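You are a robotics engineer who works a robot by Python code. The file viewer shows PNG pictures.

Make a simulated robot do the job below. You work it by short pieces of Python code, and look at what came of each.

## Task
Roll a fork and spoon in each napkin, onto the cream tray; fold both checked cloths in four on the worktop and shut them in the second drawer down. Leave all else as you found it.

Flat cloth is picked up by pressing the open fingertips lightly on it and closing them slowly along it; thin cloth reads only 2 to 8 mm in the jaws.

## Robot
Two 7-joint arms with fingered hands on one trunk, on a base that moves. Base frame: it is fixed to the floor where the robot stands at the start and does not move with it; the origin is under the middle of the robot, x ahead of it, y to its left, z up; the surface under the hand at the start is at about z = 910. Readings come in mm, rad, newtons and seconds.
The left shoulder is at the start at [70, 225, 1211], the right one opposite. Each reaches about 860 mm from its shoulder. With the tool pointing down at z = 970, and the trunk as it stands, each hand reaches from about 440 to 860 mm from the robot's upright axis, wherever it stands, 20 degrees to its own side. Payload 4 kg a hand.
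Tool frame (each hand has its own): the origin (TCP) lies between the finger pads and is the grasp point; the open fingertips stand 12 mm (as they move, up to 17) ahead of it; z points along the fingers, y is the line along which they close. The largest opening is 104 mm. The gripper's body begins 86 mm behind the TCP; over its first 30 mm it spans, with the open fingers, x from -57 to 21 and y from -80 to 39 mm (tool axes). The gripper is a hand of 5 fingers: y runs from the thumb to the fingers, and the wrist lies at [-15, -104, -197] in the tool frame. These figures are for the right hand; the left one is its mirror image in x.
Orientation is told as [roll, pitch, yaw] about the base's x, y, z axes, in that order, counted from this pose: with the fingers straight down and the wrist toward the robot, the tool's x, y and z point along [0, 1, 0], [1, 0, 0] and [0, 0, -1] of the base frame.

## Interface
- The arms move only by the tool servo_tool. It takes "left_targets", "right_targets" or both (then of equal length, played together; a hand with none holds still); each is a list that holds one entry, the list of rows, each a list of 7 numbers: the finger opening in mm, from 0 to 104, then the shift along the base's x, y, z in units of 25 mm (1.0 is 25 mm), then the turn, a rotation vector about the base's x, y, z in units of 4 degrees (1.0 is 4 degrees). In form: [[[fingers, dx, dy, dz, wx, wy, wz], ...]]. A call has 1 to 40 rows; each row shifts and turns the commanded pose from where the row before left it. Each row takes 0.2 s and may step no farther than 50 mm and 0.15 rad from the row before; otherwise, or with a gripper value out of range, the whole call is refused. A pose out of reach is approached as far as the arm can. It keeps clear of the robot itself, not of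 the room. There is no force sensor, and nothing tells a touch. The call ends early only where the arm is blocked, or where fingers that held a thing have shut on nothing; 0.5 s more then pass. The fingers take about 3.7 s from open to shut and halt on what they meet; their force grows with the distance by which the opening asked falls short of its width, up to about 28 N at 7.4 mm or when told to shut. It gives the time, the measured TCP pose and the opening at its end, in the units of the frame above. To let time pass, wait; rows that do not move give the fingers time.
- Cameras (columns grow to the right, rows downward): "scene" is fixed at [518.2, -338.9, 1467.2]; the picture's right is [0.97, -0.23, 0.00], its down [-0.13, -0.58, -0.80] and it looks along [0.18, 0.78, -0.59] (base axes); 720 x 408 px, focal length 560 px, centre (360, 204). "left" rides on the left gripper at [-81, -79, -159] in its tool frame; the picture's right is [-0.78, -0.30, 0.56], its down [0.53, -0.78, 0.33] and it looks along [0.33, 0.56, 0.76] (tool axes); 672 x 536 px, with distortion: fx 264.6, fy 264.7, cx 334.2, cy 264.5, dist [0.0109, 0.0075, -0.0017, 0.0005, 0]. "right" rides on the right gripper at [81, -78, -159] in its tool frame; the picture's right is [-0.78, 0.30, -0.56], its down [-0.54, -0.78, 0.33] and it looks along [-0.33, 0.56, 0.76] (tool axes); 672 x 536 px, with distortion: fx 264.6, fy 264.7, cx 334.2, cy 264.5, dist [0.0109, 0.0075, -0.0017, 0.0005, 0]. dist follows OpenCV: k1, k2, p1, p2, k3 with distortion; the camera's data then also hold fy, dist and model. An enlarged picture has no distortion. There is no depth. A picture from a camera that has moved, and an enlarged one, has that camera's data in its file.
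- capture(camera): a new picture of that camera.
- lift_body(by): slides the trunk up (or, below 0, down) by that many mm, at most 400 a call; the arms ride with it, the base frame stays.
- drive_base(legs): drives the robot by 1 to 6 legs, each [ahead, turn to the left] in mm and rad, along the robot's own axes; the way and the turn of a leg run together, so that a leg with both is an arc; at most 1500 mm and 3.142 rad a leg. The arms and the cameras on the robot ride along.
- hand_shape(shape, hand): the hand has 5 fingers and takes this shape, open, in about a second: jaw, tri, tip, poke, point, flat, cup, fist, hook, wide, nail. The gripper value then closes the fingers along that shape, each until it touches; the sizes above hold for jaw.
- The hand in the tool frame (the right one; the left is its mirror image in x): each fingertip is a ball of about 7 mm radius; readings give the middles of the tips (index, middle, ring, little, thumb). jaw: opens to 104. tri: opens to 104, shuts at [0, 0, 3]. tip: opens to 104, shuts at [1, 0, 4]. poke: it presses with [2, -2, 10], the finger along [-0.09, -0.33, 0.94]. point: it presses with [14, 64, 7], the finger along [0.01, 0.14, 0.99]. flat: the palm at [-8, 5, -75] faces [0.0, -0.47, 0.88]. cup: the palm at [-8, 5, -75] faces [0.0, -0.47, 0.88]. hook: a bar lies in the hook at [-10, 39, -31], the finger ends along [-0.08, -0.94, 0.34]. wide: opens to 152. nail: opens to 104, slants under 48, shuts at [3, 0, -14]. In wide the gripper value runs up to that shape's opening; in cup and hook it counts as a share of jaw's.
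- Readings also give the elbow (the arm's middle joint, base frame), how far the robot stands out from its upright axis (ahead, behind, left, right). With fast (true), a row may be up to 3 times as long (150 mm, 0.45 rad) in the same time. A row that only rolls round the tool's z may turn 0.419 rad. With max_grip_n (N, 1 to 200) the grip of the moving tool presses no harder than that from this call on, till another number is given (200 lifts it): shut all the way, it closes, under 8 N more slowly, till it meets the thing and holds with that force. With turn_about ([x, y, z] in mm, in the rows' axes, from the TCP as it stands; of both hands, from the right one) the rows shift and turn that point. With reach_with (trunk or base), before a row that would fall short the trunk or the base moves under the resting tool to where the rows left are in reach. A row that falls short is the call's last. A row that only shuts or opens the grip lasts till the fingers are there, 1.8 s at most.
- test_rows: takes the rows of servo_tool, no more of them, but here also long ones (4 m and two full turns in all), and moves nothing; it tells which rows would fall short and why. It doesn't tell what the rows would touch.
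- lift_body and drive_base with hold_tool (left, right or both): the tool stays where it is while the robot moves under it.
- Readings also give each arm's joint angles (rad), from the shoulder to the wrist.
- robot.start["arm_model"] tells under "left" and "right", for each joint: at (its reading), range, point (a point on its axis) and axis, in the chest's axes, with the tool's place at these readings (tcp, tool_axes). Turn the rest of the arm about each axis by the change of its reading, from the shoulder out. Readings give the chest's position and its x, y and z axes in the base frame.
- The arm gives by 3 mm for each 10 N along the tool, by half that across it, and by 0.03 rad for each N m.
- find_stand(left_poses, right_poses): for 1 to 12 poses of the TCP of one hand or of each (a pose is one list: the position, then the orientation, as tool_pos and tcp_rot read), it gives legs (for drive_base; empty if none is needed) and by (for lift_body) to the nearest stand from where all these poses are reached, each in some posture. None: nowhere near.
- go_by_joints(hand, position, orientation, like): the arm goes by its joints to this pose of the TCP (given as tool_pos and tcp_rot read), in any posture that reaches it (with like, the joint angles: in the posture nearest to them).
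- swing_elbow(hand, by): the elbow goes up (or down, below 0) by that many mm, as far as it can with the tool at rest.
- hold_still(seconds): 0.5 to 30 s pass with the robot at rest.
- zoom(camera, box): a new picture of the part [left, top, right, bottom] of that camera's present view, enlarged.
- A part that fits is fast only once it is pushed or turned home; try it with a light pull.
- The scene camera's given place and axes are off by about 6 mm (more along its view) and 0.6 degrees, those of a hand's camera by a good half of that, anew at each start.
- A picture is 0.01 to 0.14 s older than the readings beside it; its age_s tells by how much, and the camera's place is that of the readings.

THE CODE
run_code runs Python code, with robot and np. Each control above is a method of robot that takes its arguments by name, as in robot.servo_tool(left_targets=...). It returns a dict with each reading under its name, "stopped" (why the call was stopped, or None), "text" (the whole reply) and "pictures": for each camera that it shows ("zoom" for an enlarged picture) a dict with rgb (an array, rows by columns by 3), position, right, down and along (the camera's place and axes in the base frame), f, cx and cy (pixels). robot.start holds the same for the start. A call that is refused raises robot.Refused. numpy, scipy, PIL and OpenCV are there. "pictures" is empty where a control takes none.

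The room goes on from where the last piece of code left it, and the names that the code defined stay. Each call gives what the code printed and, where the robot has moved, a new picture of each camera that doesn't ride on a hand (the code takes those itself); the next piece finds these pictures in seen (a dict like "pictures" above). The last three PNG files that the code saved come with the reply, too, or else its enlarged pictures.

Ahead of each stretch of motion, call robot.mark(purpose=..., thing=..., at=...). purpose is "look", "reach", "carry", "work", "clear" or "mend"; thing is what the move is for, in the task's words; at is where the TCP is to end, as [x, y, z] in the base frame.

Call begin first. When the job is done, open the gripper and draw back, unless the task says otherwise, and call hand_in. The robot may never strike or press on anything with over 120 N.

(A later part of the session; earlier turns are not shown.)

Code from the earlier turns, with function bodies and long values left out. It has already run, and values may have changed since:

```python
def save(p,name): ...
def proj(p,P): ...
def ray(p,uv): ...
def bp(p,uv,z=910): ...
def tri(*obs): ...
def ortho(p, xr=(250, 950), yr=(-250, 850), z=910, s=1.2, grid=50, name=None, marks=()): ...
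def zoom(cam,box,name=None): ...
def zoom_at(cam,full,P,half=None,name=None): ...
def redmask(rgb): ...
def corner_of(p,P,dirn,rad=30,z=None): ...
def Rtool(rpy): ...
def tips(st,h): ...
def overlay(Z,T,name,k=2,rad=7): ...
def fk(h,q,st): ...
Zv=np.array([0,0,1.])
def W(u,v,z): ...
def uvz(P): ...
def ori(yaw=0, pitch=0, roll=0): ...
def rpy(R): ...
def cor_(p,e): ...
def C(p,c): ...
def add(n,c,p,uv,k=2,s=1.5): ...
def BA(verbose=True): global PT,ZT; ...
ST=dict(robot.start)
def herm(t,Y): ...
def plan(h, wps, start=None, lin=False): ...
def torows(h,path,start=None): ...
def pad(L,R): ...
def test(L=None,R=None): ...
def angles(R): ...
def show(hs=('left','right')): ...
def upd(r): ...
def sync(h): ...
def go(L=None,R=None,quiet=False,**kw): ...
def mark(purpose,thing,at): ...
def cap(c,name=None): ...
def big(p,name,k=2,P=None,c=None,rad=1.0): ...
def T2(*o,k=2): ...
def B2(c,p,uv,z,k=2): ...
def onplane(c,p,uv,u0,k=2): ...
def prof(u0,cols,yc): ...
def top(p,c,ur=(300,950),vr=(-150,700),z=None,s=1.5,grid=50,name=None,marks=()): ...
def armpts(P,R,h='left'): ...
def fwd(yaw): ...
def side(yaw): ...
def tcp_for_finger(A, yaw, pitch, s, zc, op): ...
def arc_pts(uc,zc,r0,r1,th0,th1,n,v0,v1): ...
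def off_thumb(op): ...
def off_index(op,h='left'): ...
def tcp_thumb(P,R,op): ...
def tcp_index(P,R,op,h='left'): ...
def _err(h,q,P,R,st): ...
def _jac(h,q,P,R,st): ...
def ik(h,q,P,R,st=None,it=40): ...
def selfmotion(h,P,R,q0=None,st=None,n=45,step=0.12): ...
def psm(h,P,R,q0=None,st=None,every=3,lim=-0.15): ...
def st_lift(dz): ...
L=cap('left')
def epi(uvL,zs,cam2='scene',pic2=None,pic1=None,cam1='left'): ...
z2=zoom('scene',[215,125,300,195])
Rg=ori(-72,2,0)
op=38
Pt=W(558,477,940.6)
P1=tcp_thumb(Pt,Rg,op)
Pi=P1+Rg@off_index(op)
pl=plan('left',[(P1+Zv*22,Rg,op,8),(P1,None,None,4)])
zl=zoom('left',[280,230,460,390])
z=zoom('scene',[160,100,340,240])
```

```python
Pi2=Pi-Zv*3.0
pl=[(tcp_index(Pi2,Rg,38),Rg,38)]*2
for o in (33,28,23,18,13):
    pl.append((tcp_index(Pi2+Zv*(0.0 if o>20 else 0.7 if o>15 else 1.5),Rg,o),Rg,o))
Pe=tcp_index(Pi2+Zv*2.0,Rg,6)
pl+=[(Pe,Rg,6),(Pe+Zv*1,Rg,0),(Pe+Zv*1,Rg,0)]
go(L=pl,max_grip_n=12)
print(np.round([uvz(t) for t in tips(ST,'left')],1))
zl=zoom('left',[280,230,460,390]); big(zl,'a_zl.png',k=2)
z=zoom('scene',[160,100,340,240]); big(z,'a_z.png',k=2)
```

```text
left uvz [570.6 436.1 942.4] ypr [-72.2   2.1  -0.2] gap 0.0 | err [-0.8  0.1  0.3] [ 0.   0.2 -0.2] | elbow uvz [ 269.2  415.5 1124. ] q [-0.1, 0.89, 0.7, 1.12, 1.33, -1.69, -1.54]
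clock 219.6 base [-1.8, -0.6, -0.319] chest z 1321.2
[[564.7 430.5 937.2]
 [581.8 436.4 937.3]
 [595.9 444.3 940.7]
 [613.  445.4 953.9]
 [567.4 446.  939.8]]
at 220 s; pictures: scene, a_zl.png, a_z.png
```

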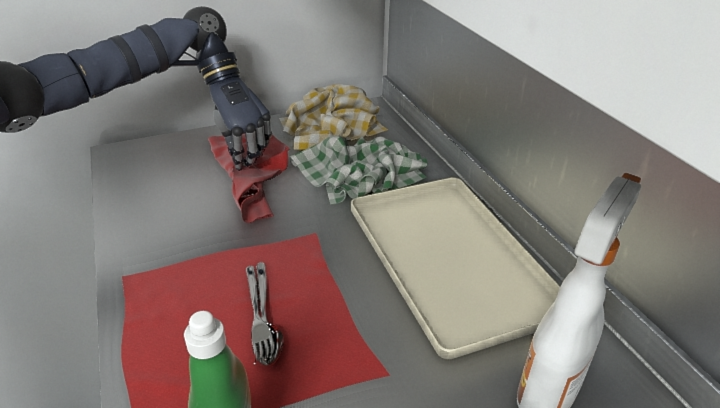

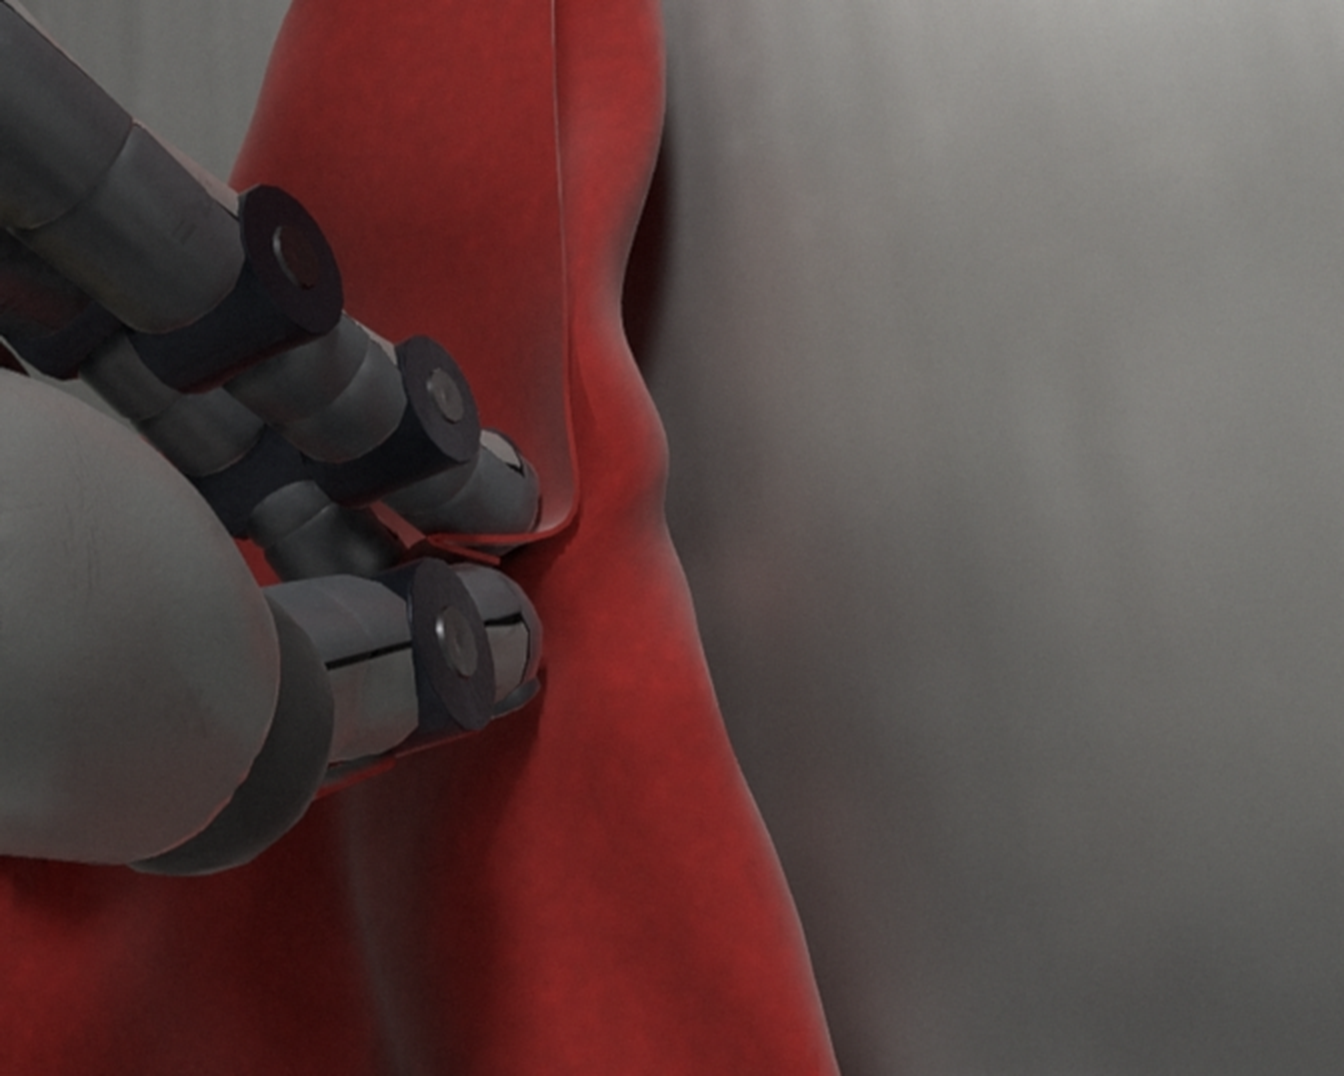

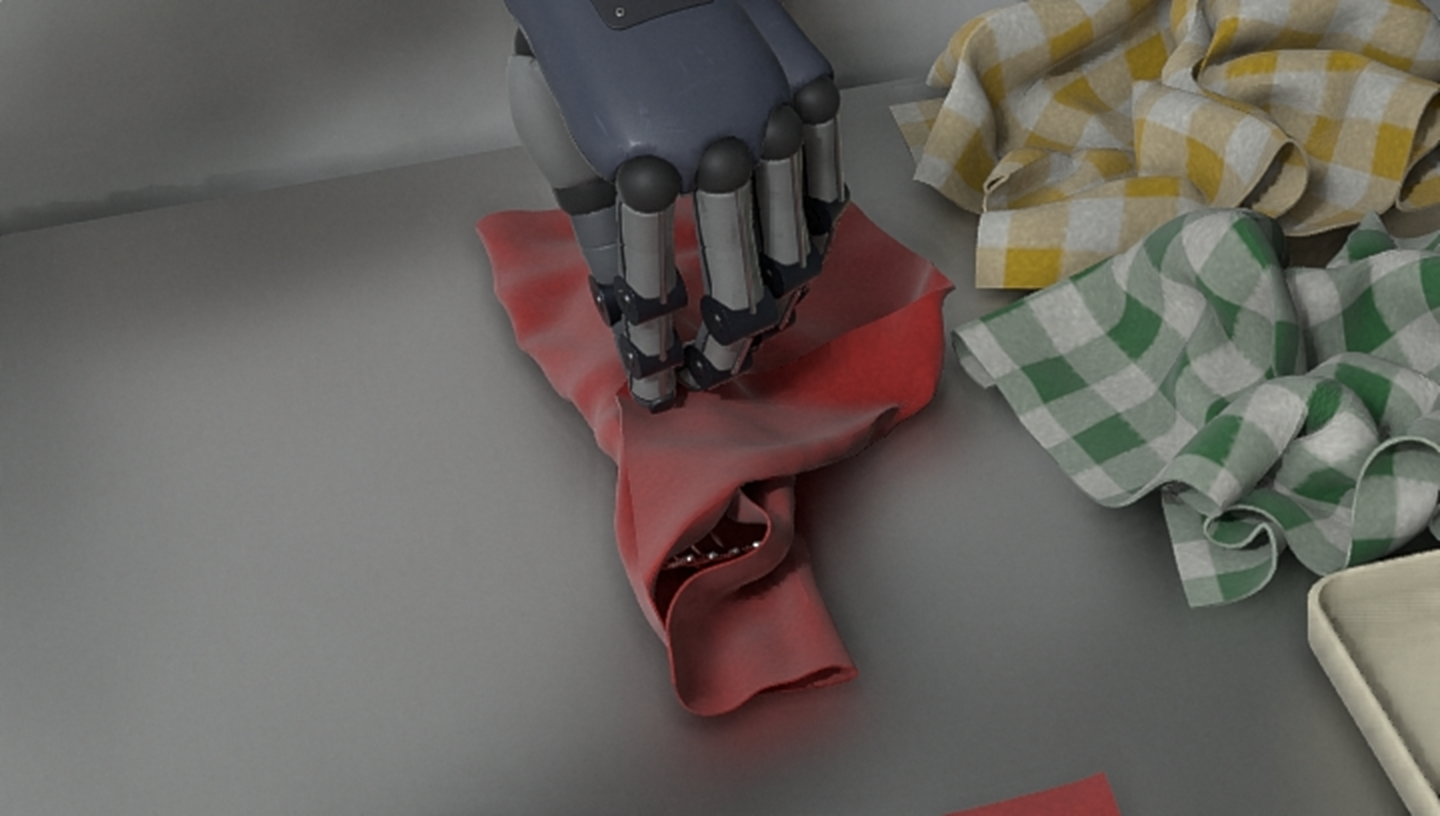

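```python
mark('work','napkin (left): turn the right corner over to the far side',W(652,322,932))
pl=plan('left',[(W(572,433,952),None,0,2),(W(578,422,970),ori(-66,3,0),0,3)],lin=True)
go(L=pl)
print(np.round([uvz(t) for t in tips(ST,'left')],1))
zl=zoom('left',[280,230,460,390]); big(zl,'a_zl.png',k=2)
z=zoom('scene',[160,100,340,240]); big(z,'a_z.png',k=2)
```

```text
left uvz [577.  421.9 970.7] ypr [-65.7   2.8  -0.1] gap 0.0 | err [-1.  -0.1  0.7] [-0.2 -0.   0.3] | elbow uvz [ 263.1  415.3 1120. ] q [-0.12, 0.88, 0.75, 1.26, 1.31, -1.68, -1.34]
clock 221.8 base [-1.8, -0.6, -0.319] chest z 1321.2
[[574.1 416.4 965. ]
 [588.6 424.7 966.9]
 [601.6 434.1 969.6]
 [616.6 437.6 982.1]
 [573.8 429.8 967.3]]
at 222 s; pictures: scene, a_zl.png, a_z.png
```

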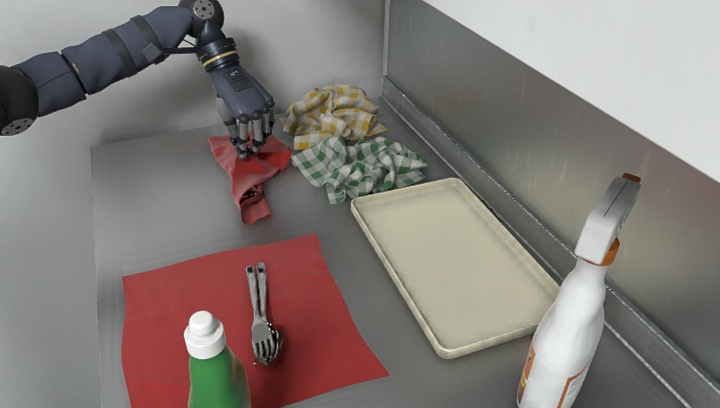

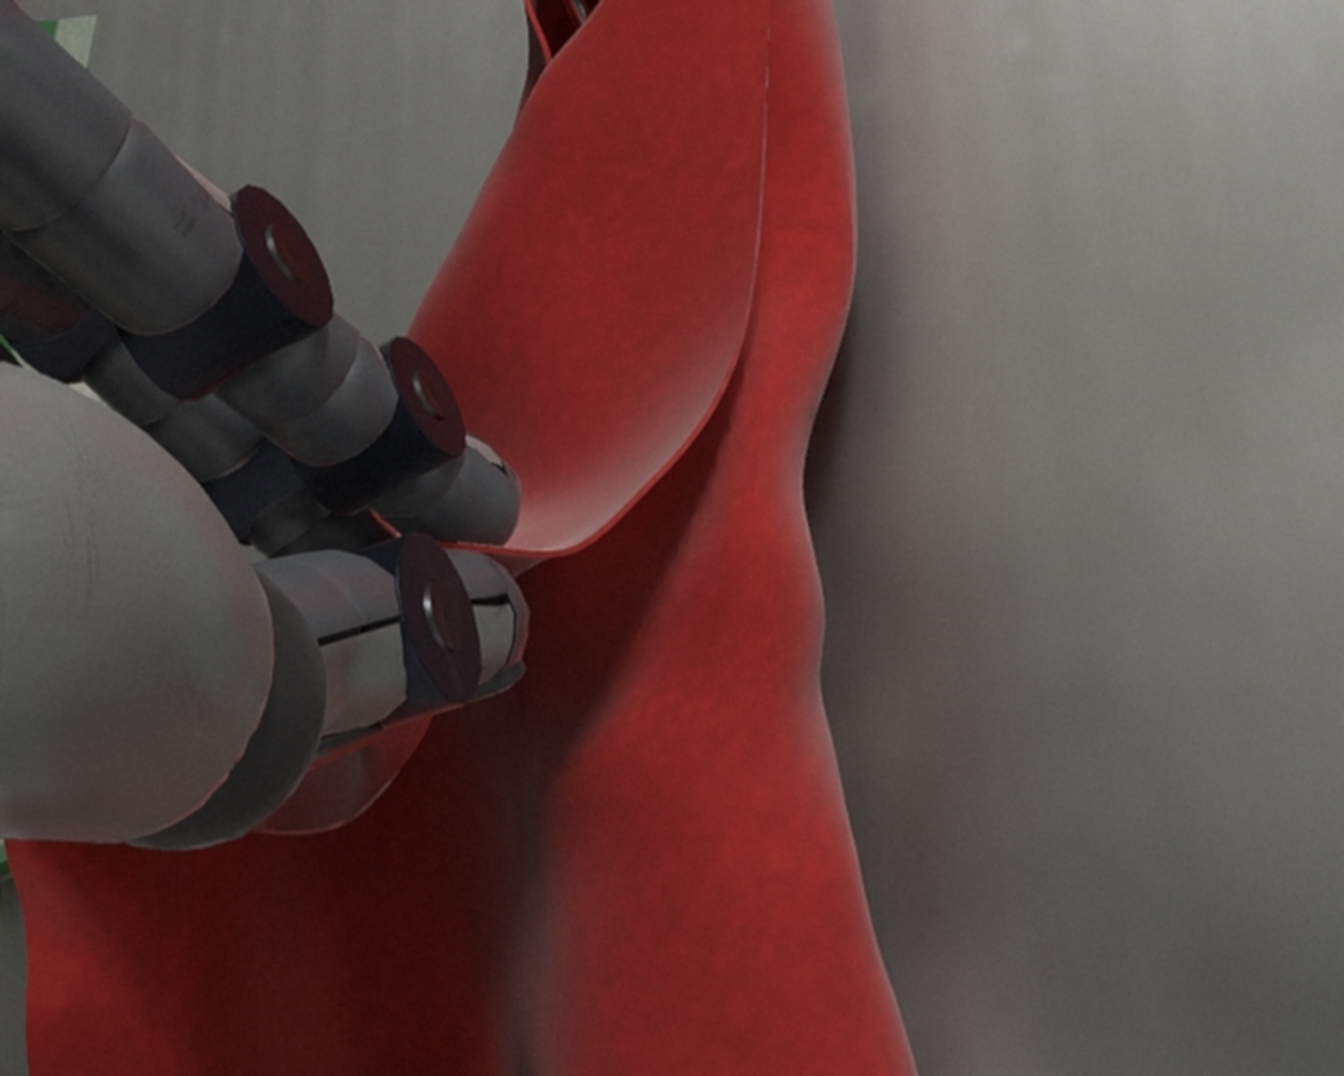

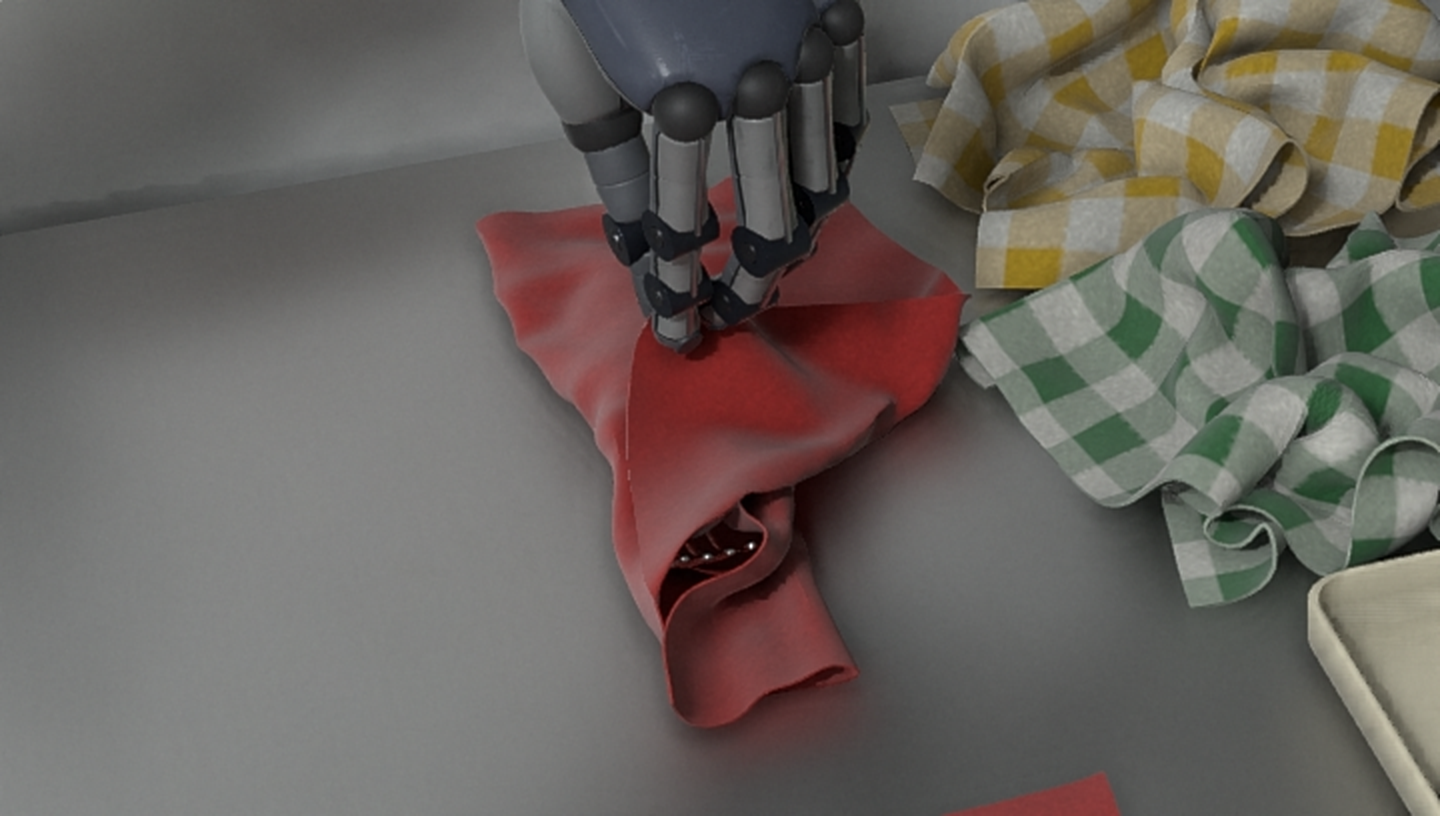

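```python
pl=plan('left',[(W(600,388,992),ori(-52,5,0),0,4),(W(632,348,978),ori(-32,9,0),0,4),(W(652,325,934),ori(-18,12,0),0,5)])
test(L=pl); print(armpts(pl[-1][0],pl[-1][1],'left'))
go(L=pl)
L=cap('left')
big(L,'a_left.png',k=2)
z=zoom('scene',[160,100,360,250]); big(z,'a_z.png',k=2)
```

```text
every row is in reach
{'wrist': array([ 598.8,  358. , 1148.3]), 'cam': array([ 585.8,  261.3, 1105.7])}
left uvz [651.4 324.7 934.9] ypr [-18.   11.6  -0.1] gap 0.0 | err [-0.6 -0.3  0.9] [-0.2 -0.4  0.1] | elbow uvz [ 293.2  358.1 1082. ] q [0.1, 0.72, 0.42, 1.45, 0.74, -1.41, -0.27]
clock 224.9 base [-1.8, -0.6, -0.319] chest z 1321.2
at 225 s; pictures: scene, a_left.png, a_z.png
```

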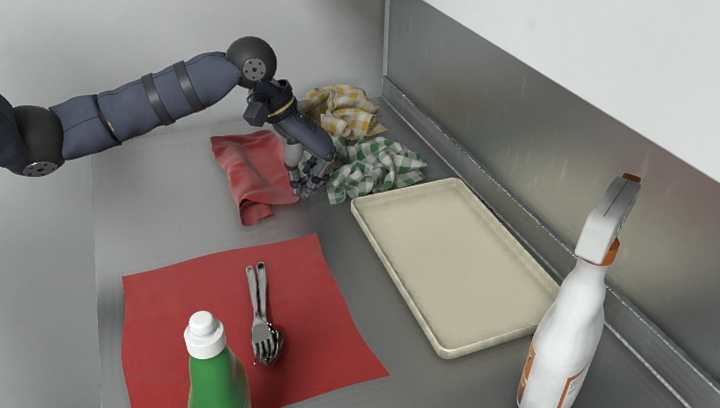

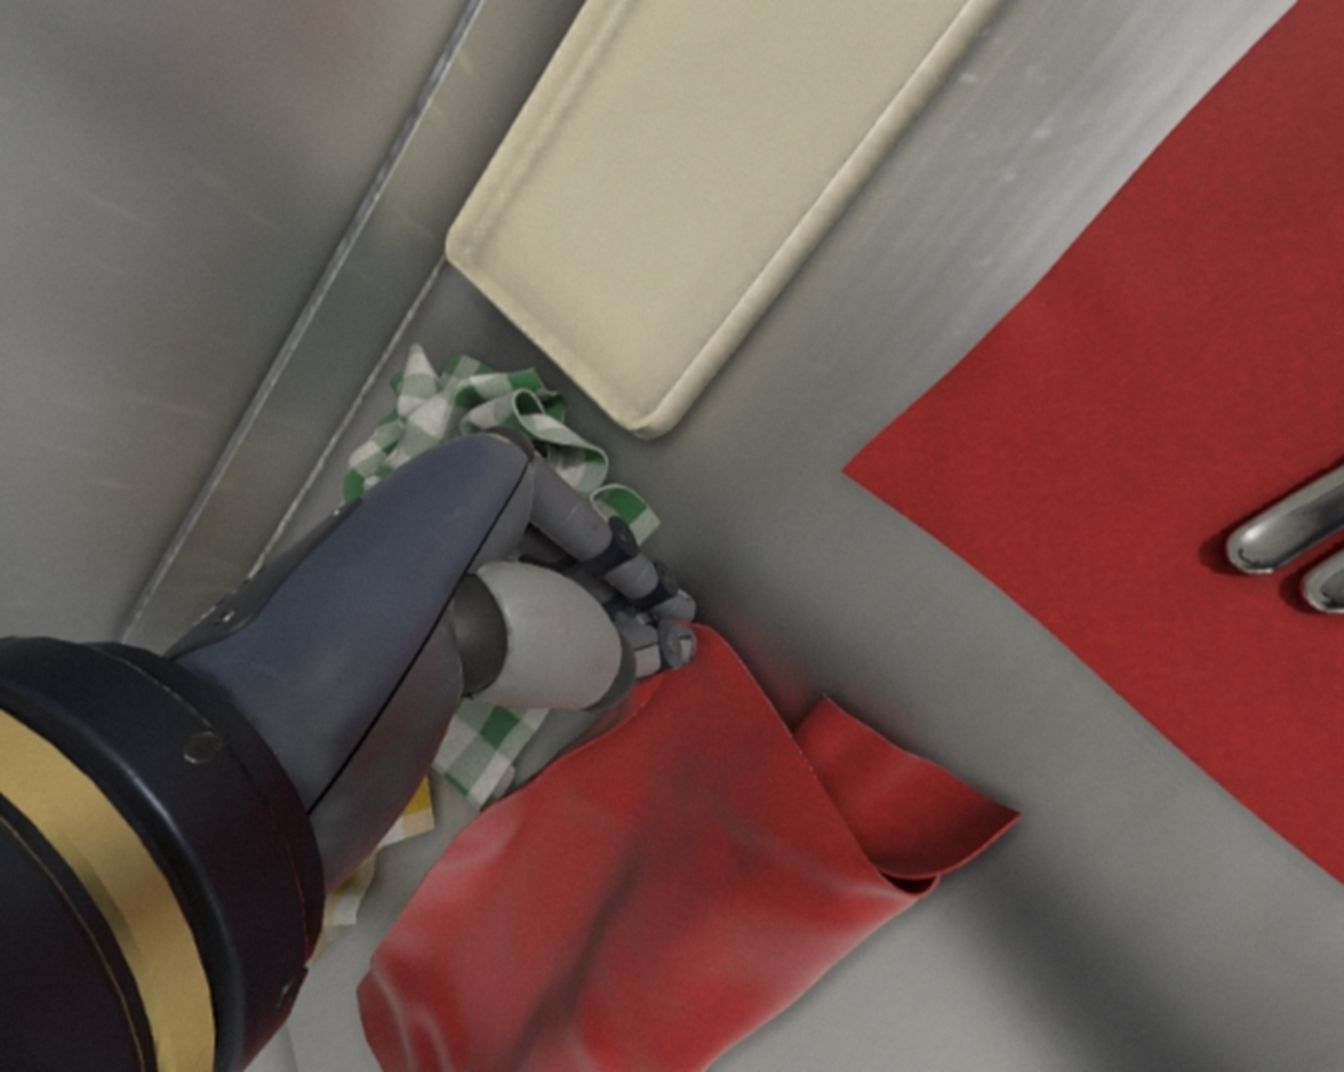

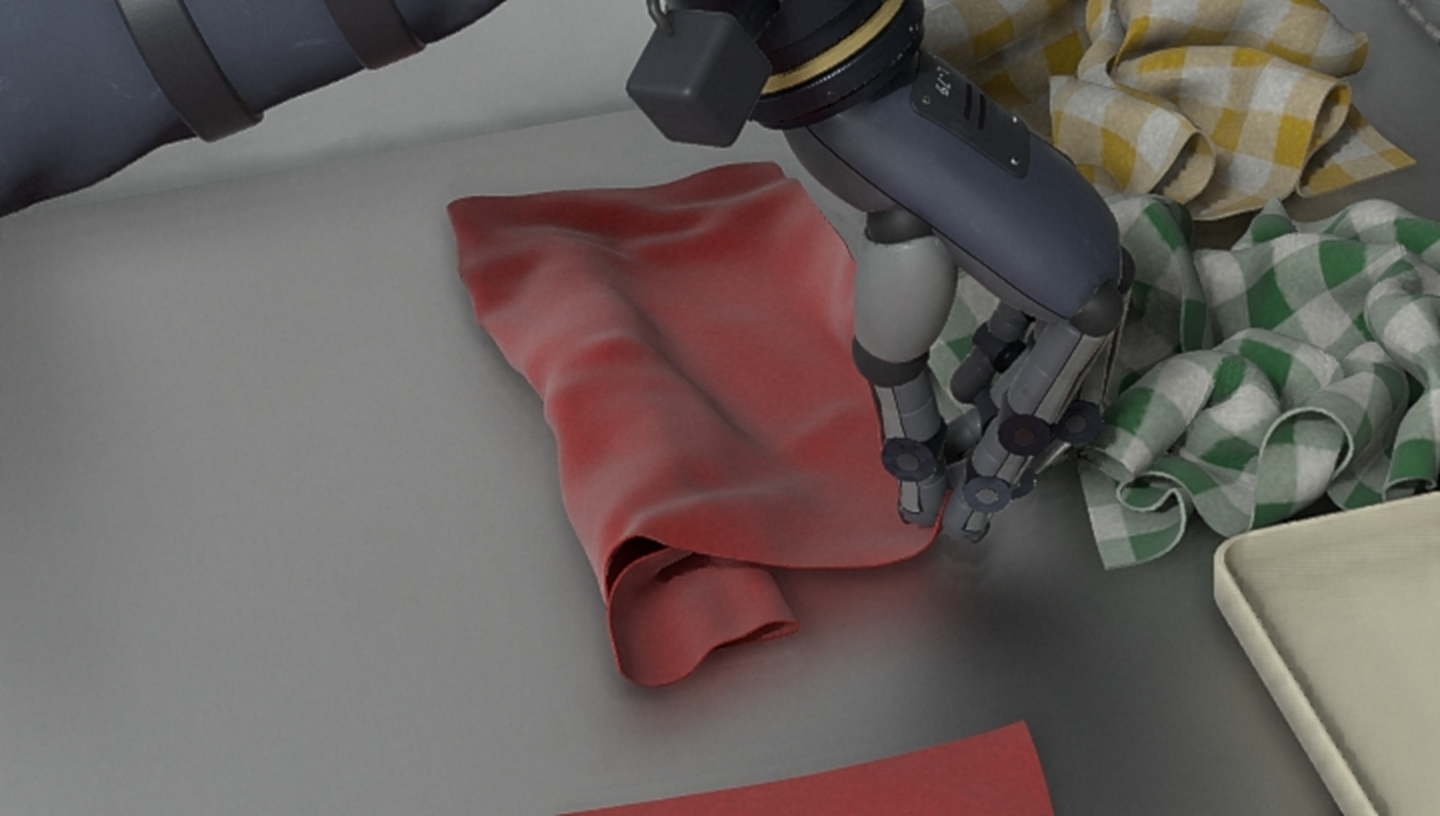

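```python
mark('clear','napkin (left)',W(660,328,955))
pl=plan('left',[(W(655,323,928),None,0,2),(W(662,321,929),ori(-18,0,0),20,4)],lin=True)
pl+=plan('left',[(W(668,322,950),ori(-16,-2,0),30,3)],start=pl[-1])
go(L=pl,quiet=True)
mark('reach','rolled napkin (left)',W(572,438,985))
pl=plan('left',[(W(630,375,985),ori(-6,0,0),50,4),(W(572,438,985),ori(4,0,0),72,5)])
go(L=pl)
L=cap('left')
big(L,'a_left.png',k=2)
z=zoom('scene',[160,100,360,250]); big(z,'a_z.png',k=2)
top(L,'left',(420,740),(240,640),z=925,s=2.5,grid=20,name='a_top.png')
S=cap('scene')
for nm,p in (('nl',(703,402)),('fl',(912,354)),('nr',(888,712)),('near edge',(790,550))): print(nm,B2('scene',S,p,933))
```

```text
left uvz [570.7 438.  985.3] ypr [ 3.8  0.  -0.1] gap 69.7 | err [-1.3  0.   0.3] [-0.1 -0.  -0.2] | elbow uvz [ 187.7  376.4 1062. ] q [-0.28, 0.58, 0.94, 1.78, 0.72, -1.38, -0.13]
clock 229.4 base [-1.8, -0.6, -0.319] chest z 1321.2
nl [718.  275.5 933. ]
fl [909.4 278.2 933. ]
nr [713.1 -48.9 933. ]
near edge [714.4  95.4 933. ]
at 229 s; pictures: scene, a_left.png, a_z.png, a_top.png
```

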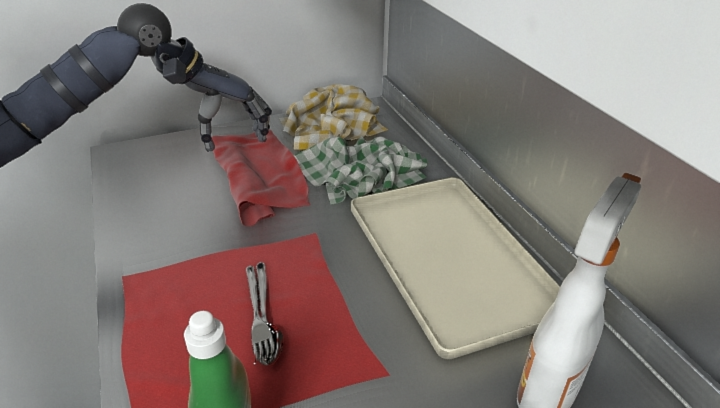

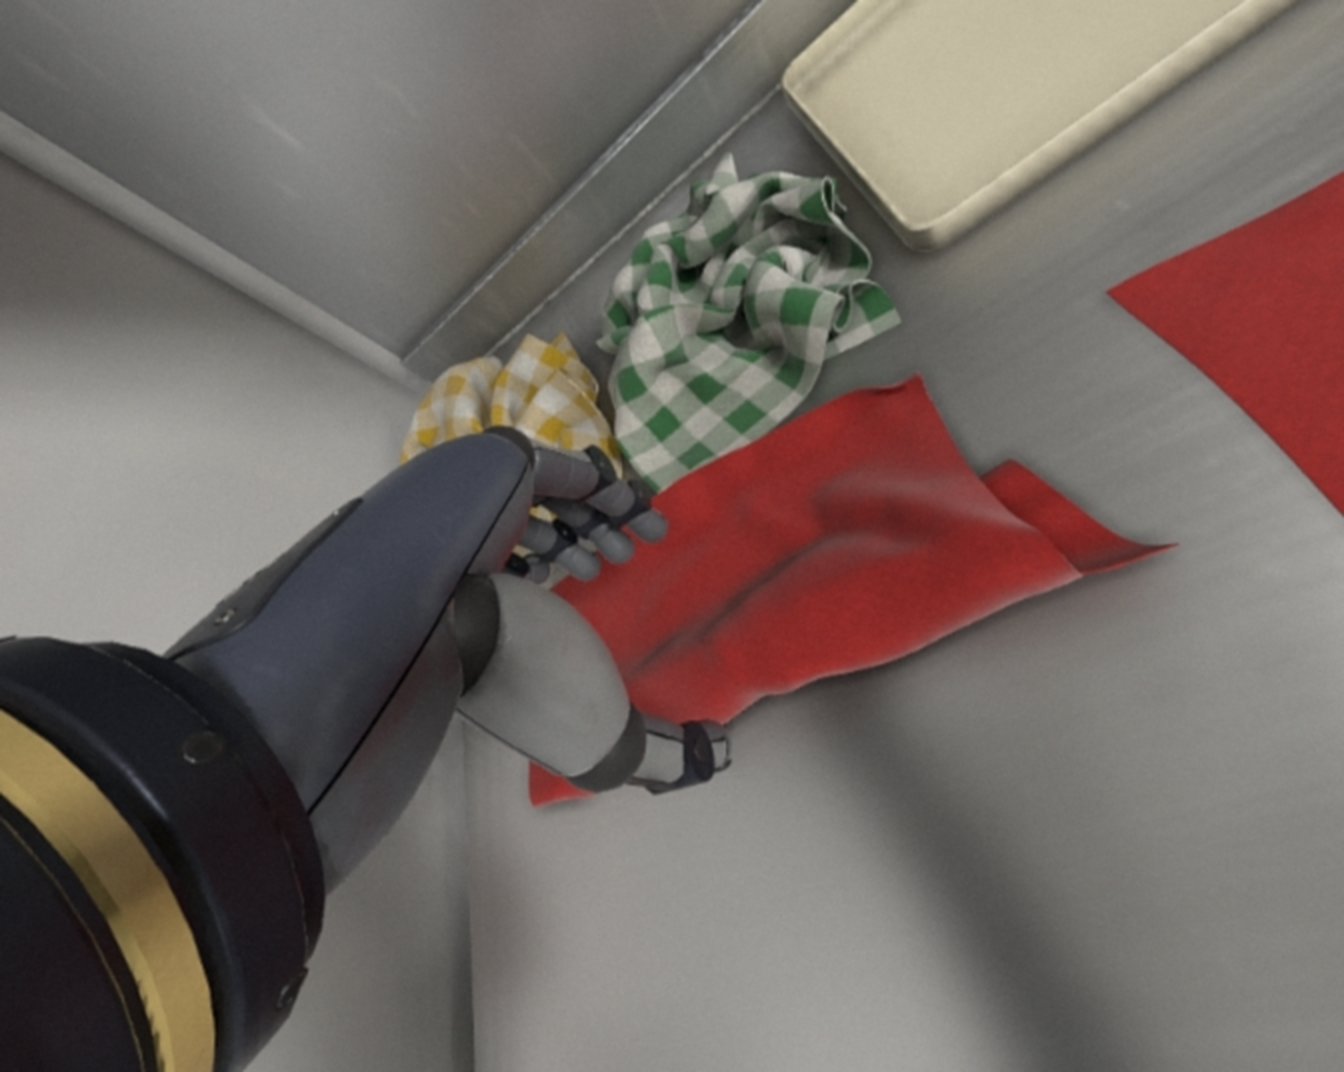

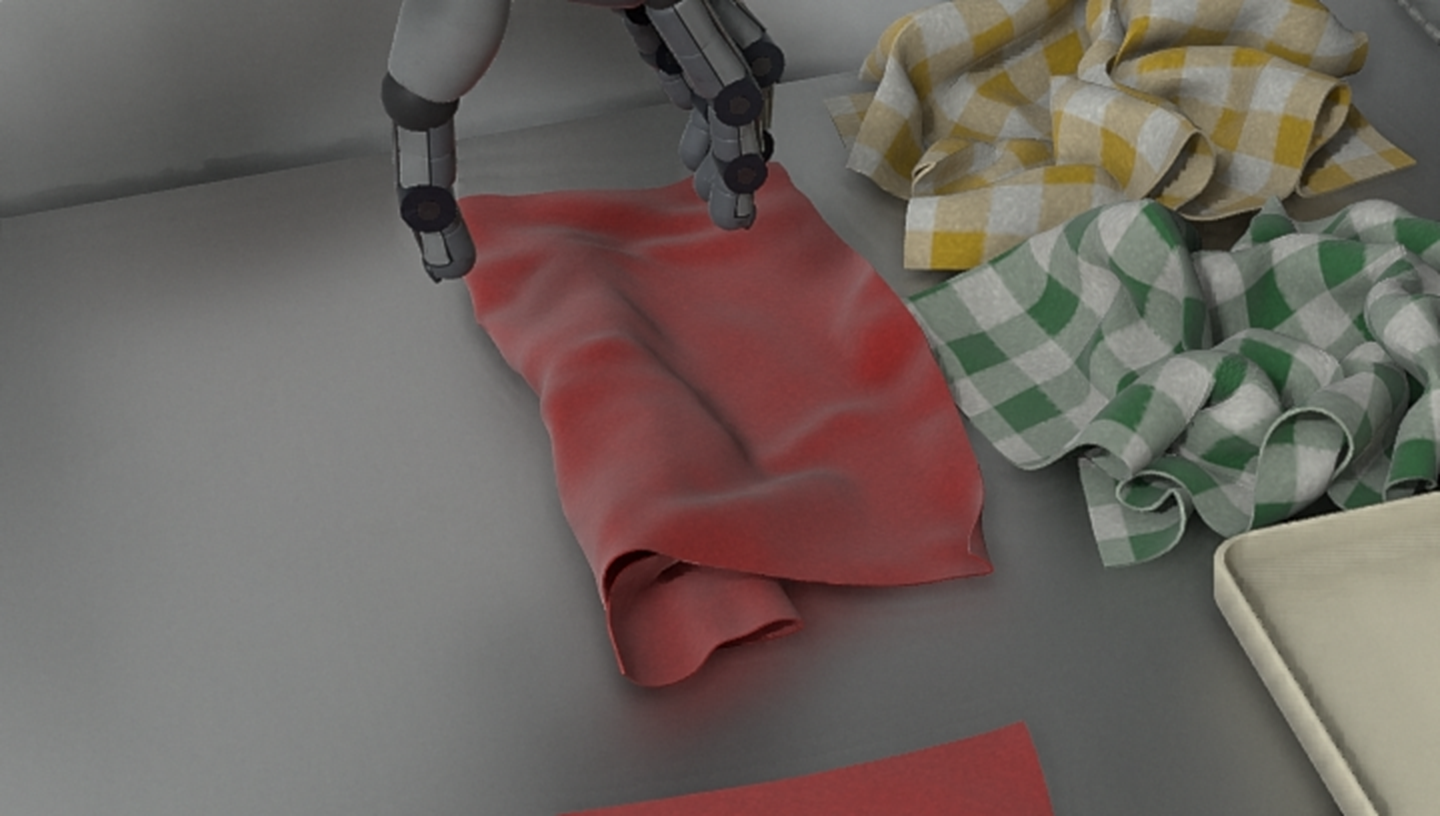

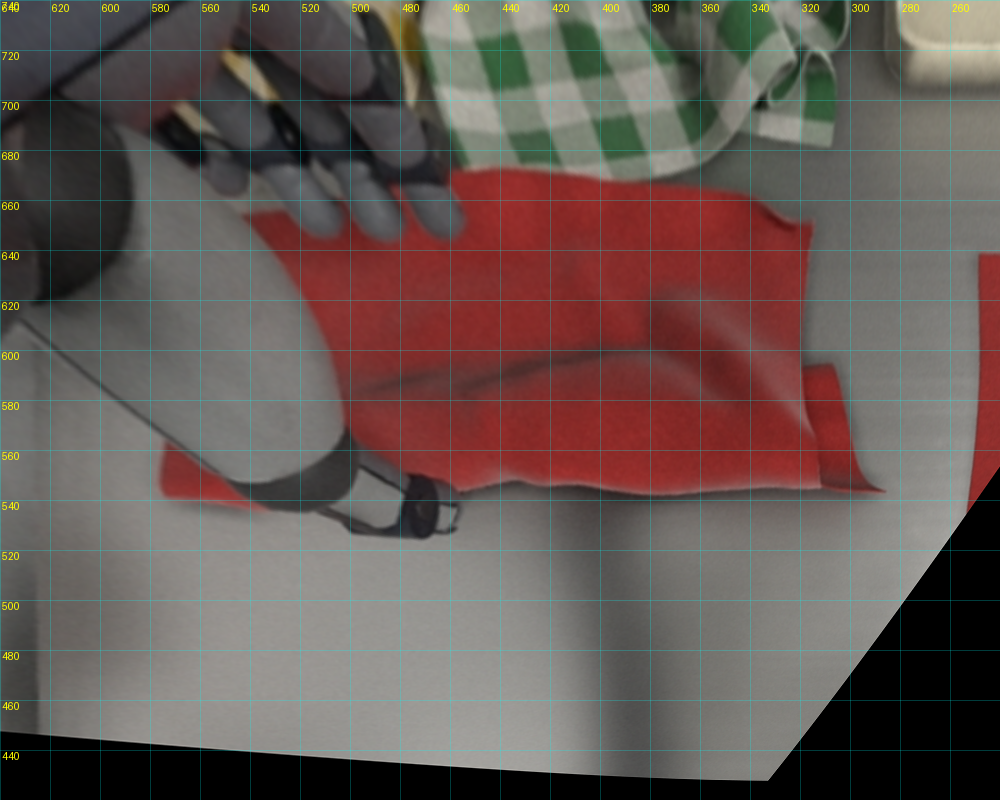

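```python
Rg=ori(3,-1.5,0); Pg=W(570,434,924.2)
mark('reach','rolled napkin (left)',Pg)
pl=plan('left',[(Pg,Rg,70,7)])
pl+=[(Pg,Rg,45),(Pg,Rg,0),(Pg,Rg,0)]
go(L=pl,max_grip_n=12)
print(np.round([uvz(t) for t in tips(ST,'left')],1))
L=cap('left')
big(L,'a_left.png',k=2)
z=zoom('scene',[160,100,360,250]); big(z,'a_z.png',k=2)
```

```text
left uvz [569.6 434.  924.5] ypr [ 3.3 -1.4 -0.3] gap 28.1 | err [-0.4  0.   0.3] [-0.3  0.1  0.3] | elbow uvz [ 170.9  355.4 1046. ] q [-0.28, 0.49, 0.89, 1.7, 0.69, -1.21, -0.21]
clock 232.9 base [-1.8, -0.6, -0.319] chest z 1321.2
[[586.6 429.  922.8]
 [589.3 445.9 921.4]
 [587.6 463.  923.9]
 [588.5 477.8 936.2]
 [558.7 432.  924.3]]
at 234 s; pictures: scene, a_left.png, a_z.png
```

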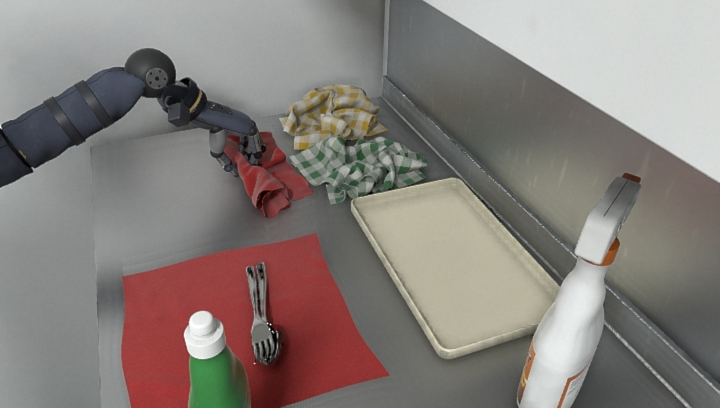

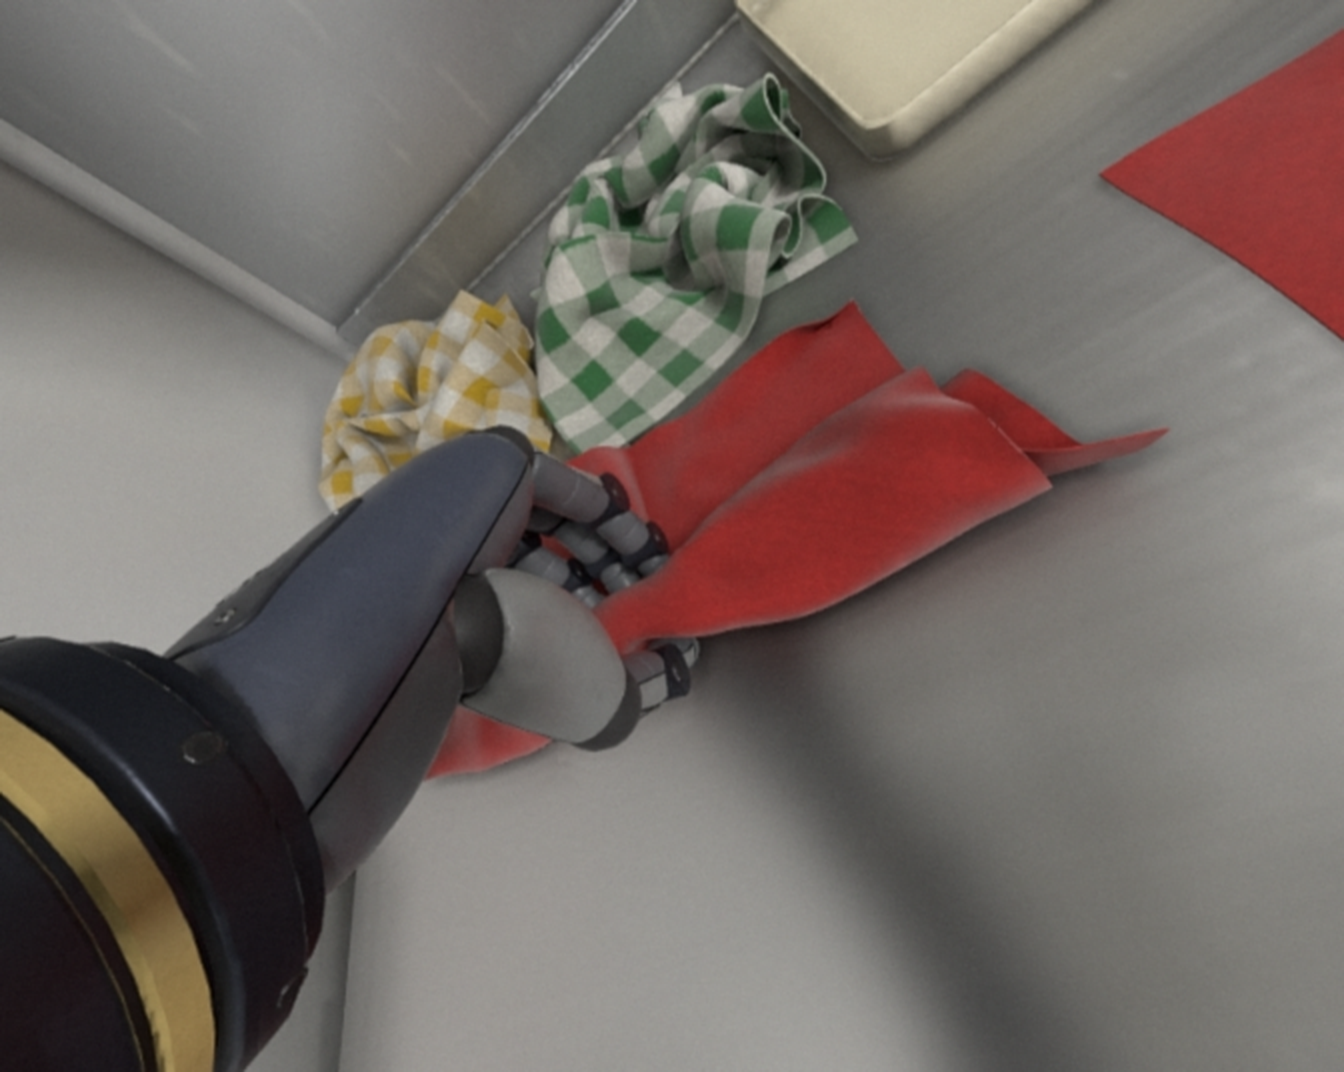

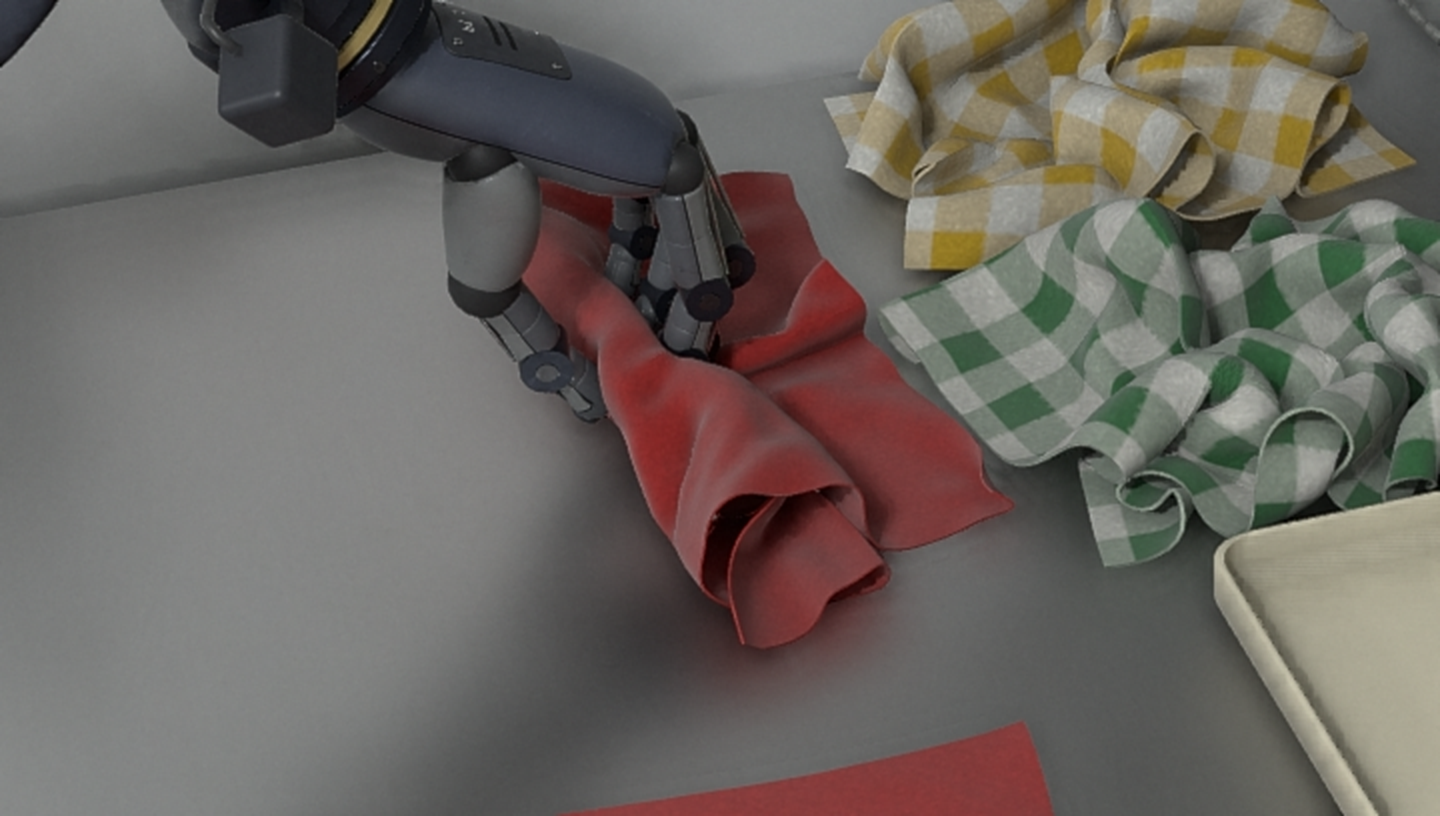

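```python
mark('carry','rolled napkin (left) to the cream tray',W(764,125,931))
pl=plan('left',[(W(570,432,936),None,0,3),(W(572,426,975),ori(0,-1.5,0),0,4)])
go(L=pl)
print(np.round([uvz(t) for t in tips(ST,'left')],1))
L=cap('left')
big(L,'a_left.png',k=2)
z=zoom('scene',[160,90,360,240]); big(z,'a_z.png',k=2)
```

```text
left uvz [571.3 426.5 975.7] ypr [ 0.  -1.5 -0.1] gap 9.2 | err [-0.7  0.5  0.7] [-0.1 -0.   0. ] | elbow uvz [ 181.8  370.1 1056. ] q [-0.28, 0.55, 0.93, 1.79, 0.75, -1.34, -0.2]
clock 235.6 base [-1.8, -0.6, -0.319] chest z 1321.4
[[581.4 420.8 971.9]
 [581.4 438.2 973.8]
 [577.6 454.4 975.9]
 [579.5 469.8 988.6]
 [567.  424.6 975.4]]
at 236 s; pictures: scene, a_left.png, a_z.png
```

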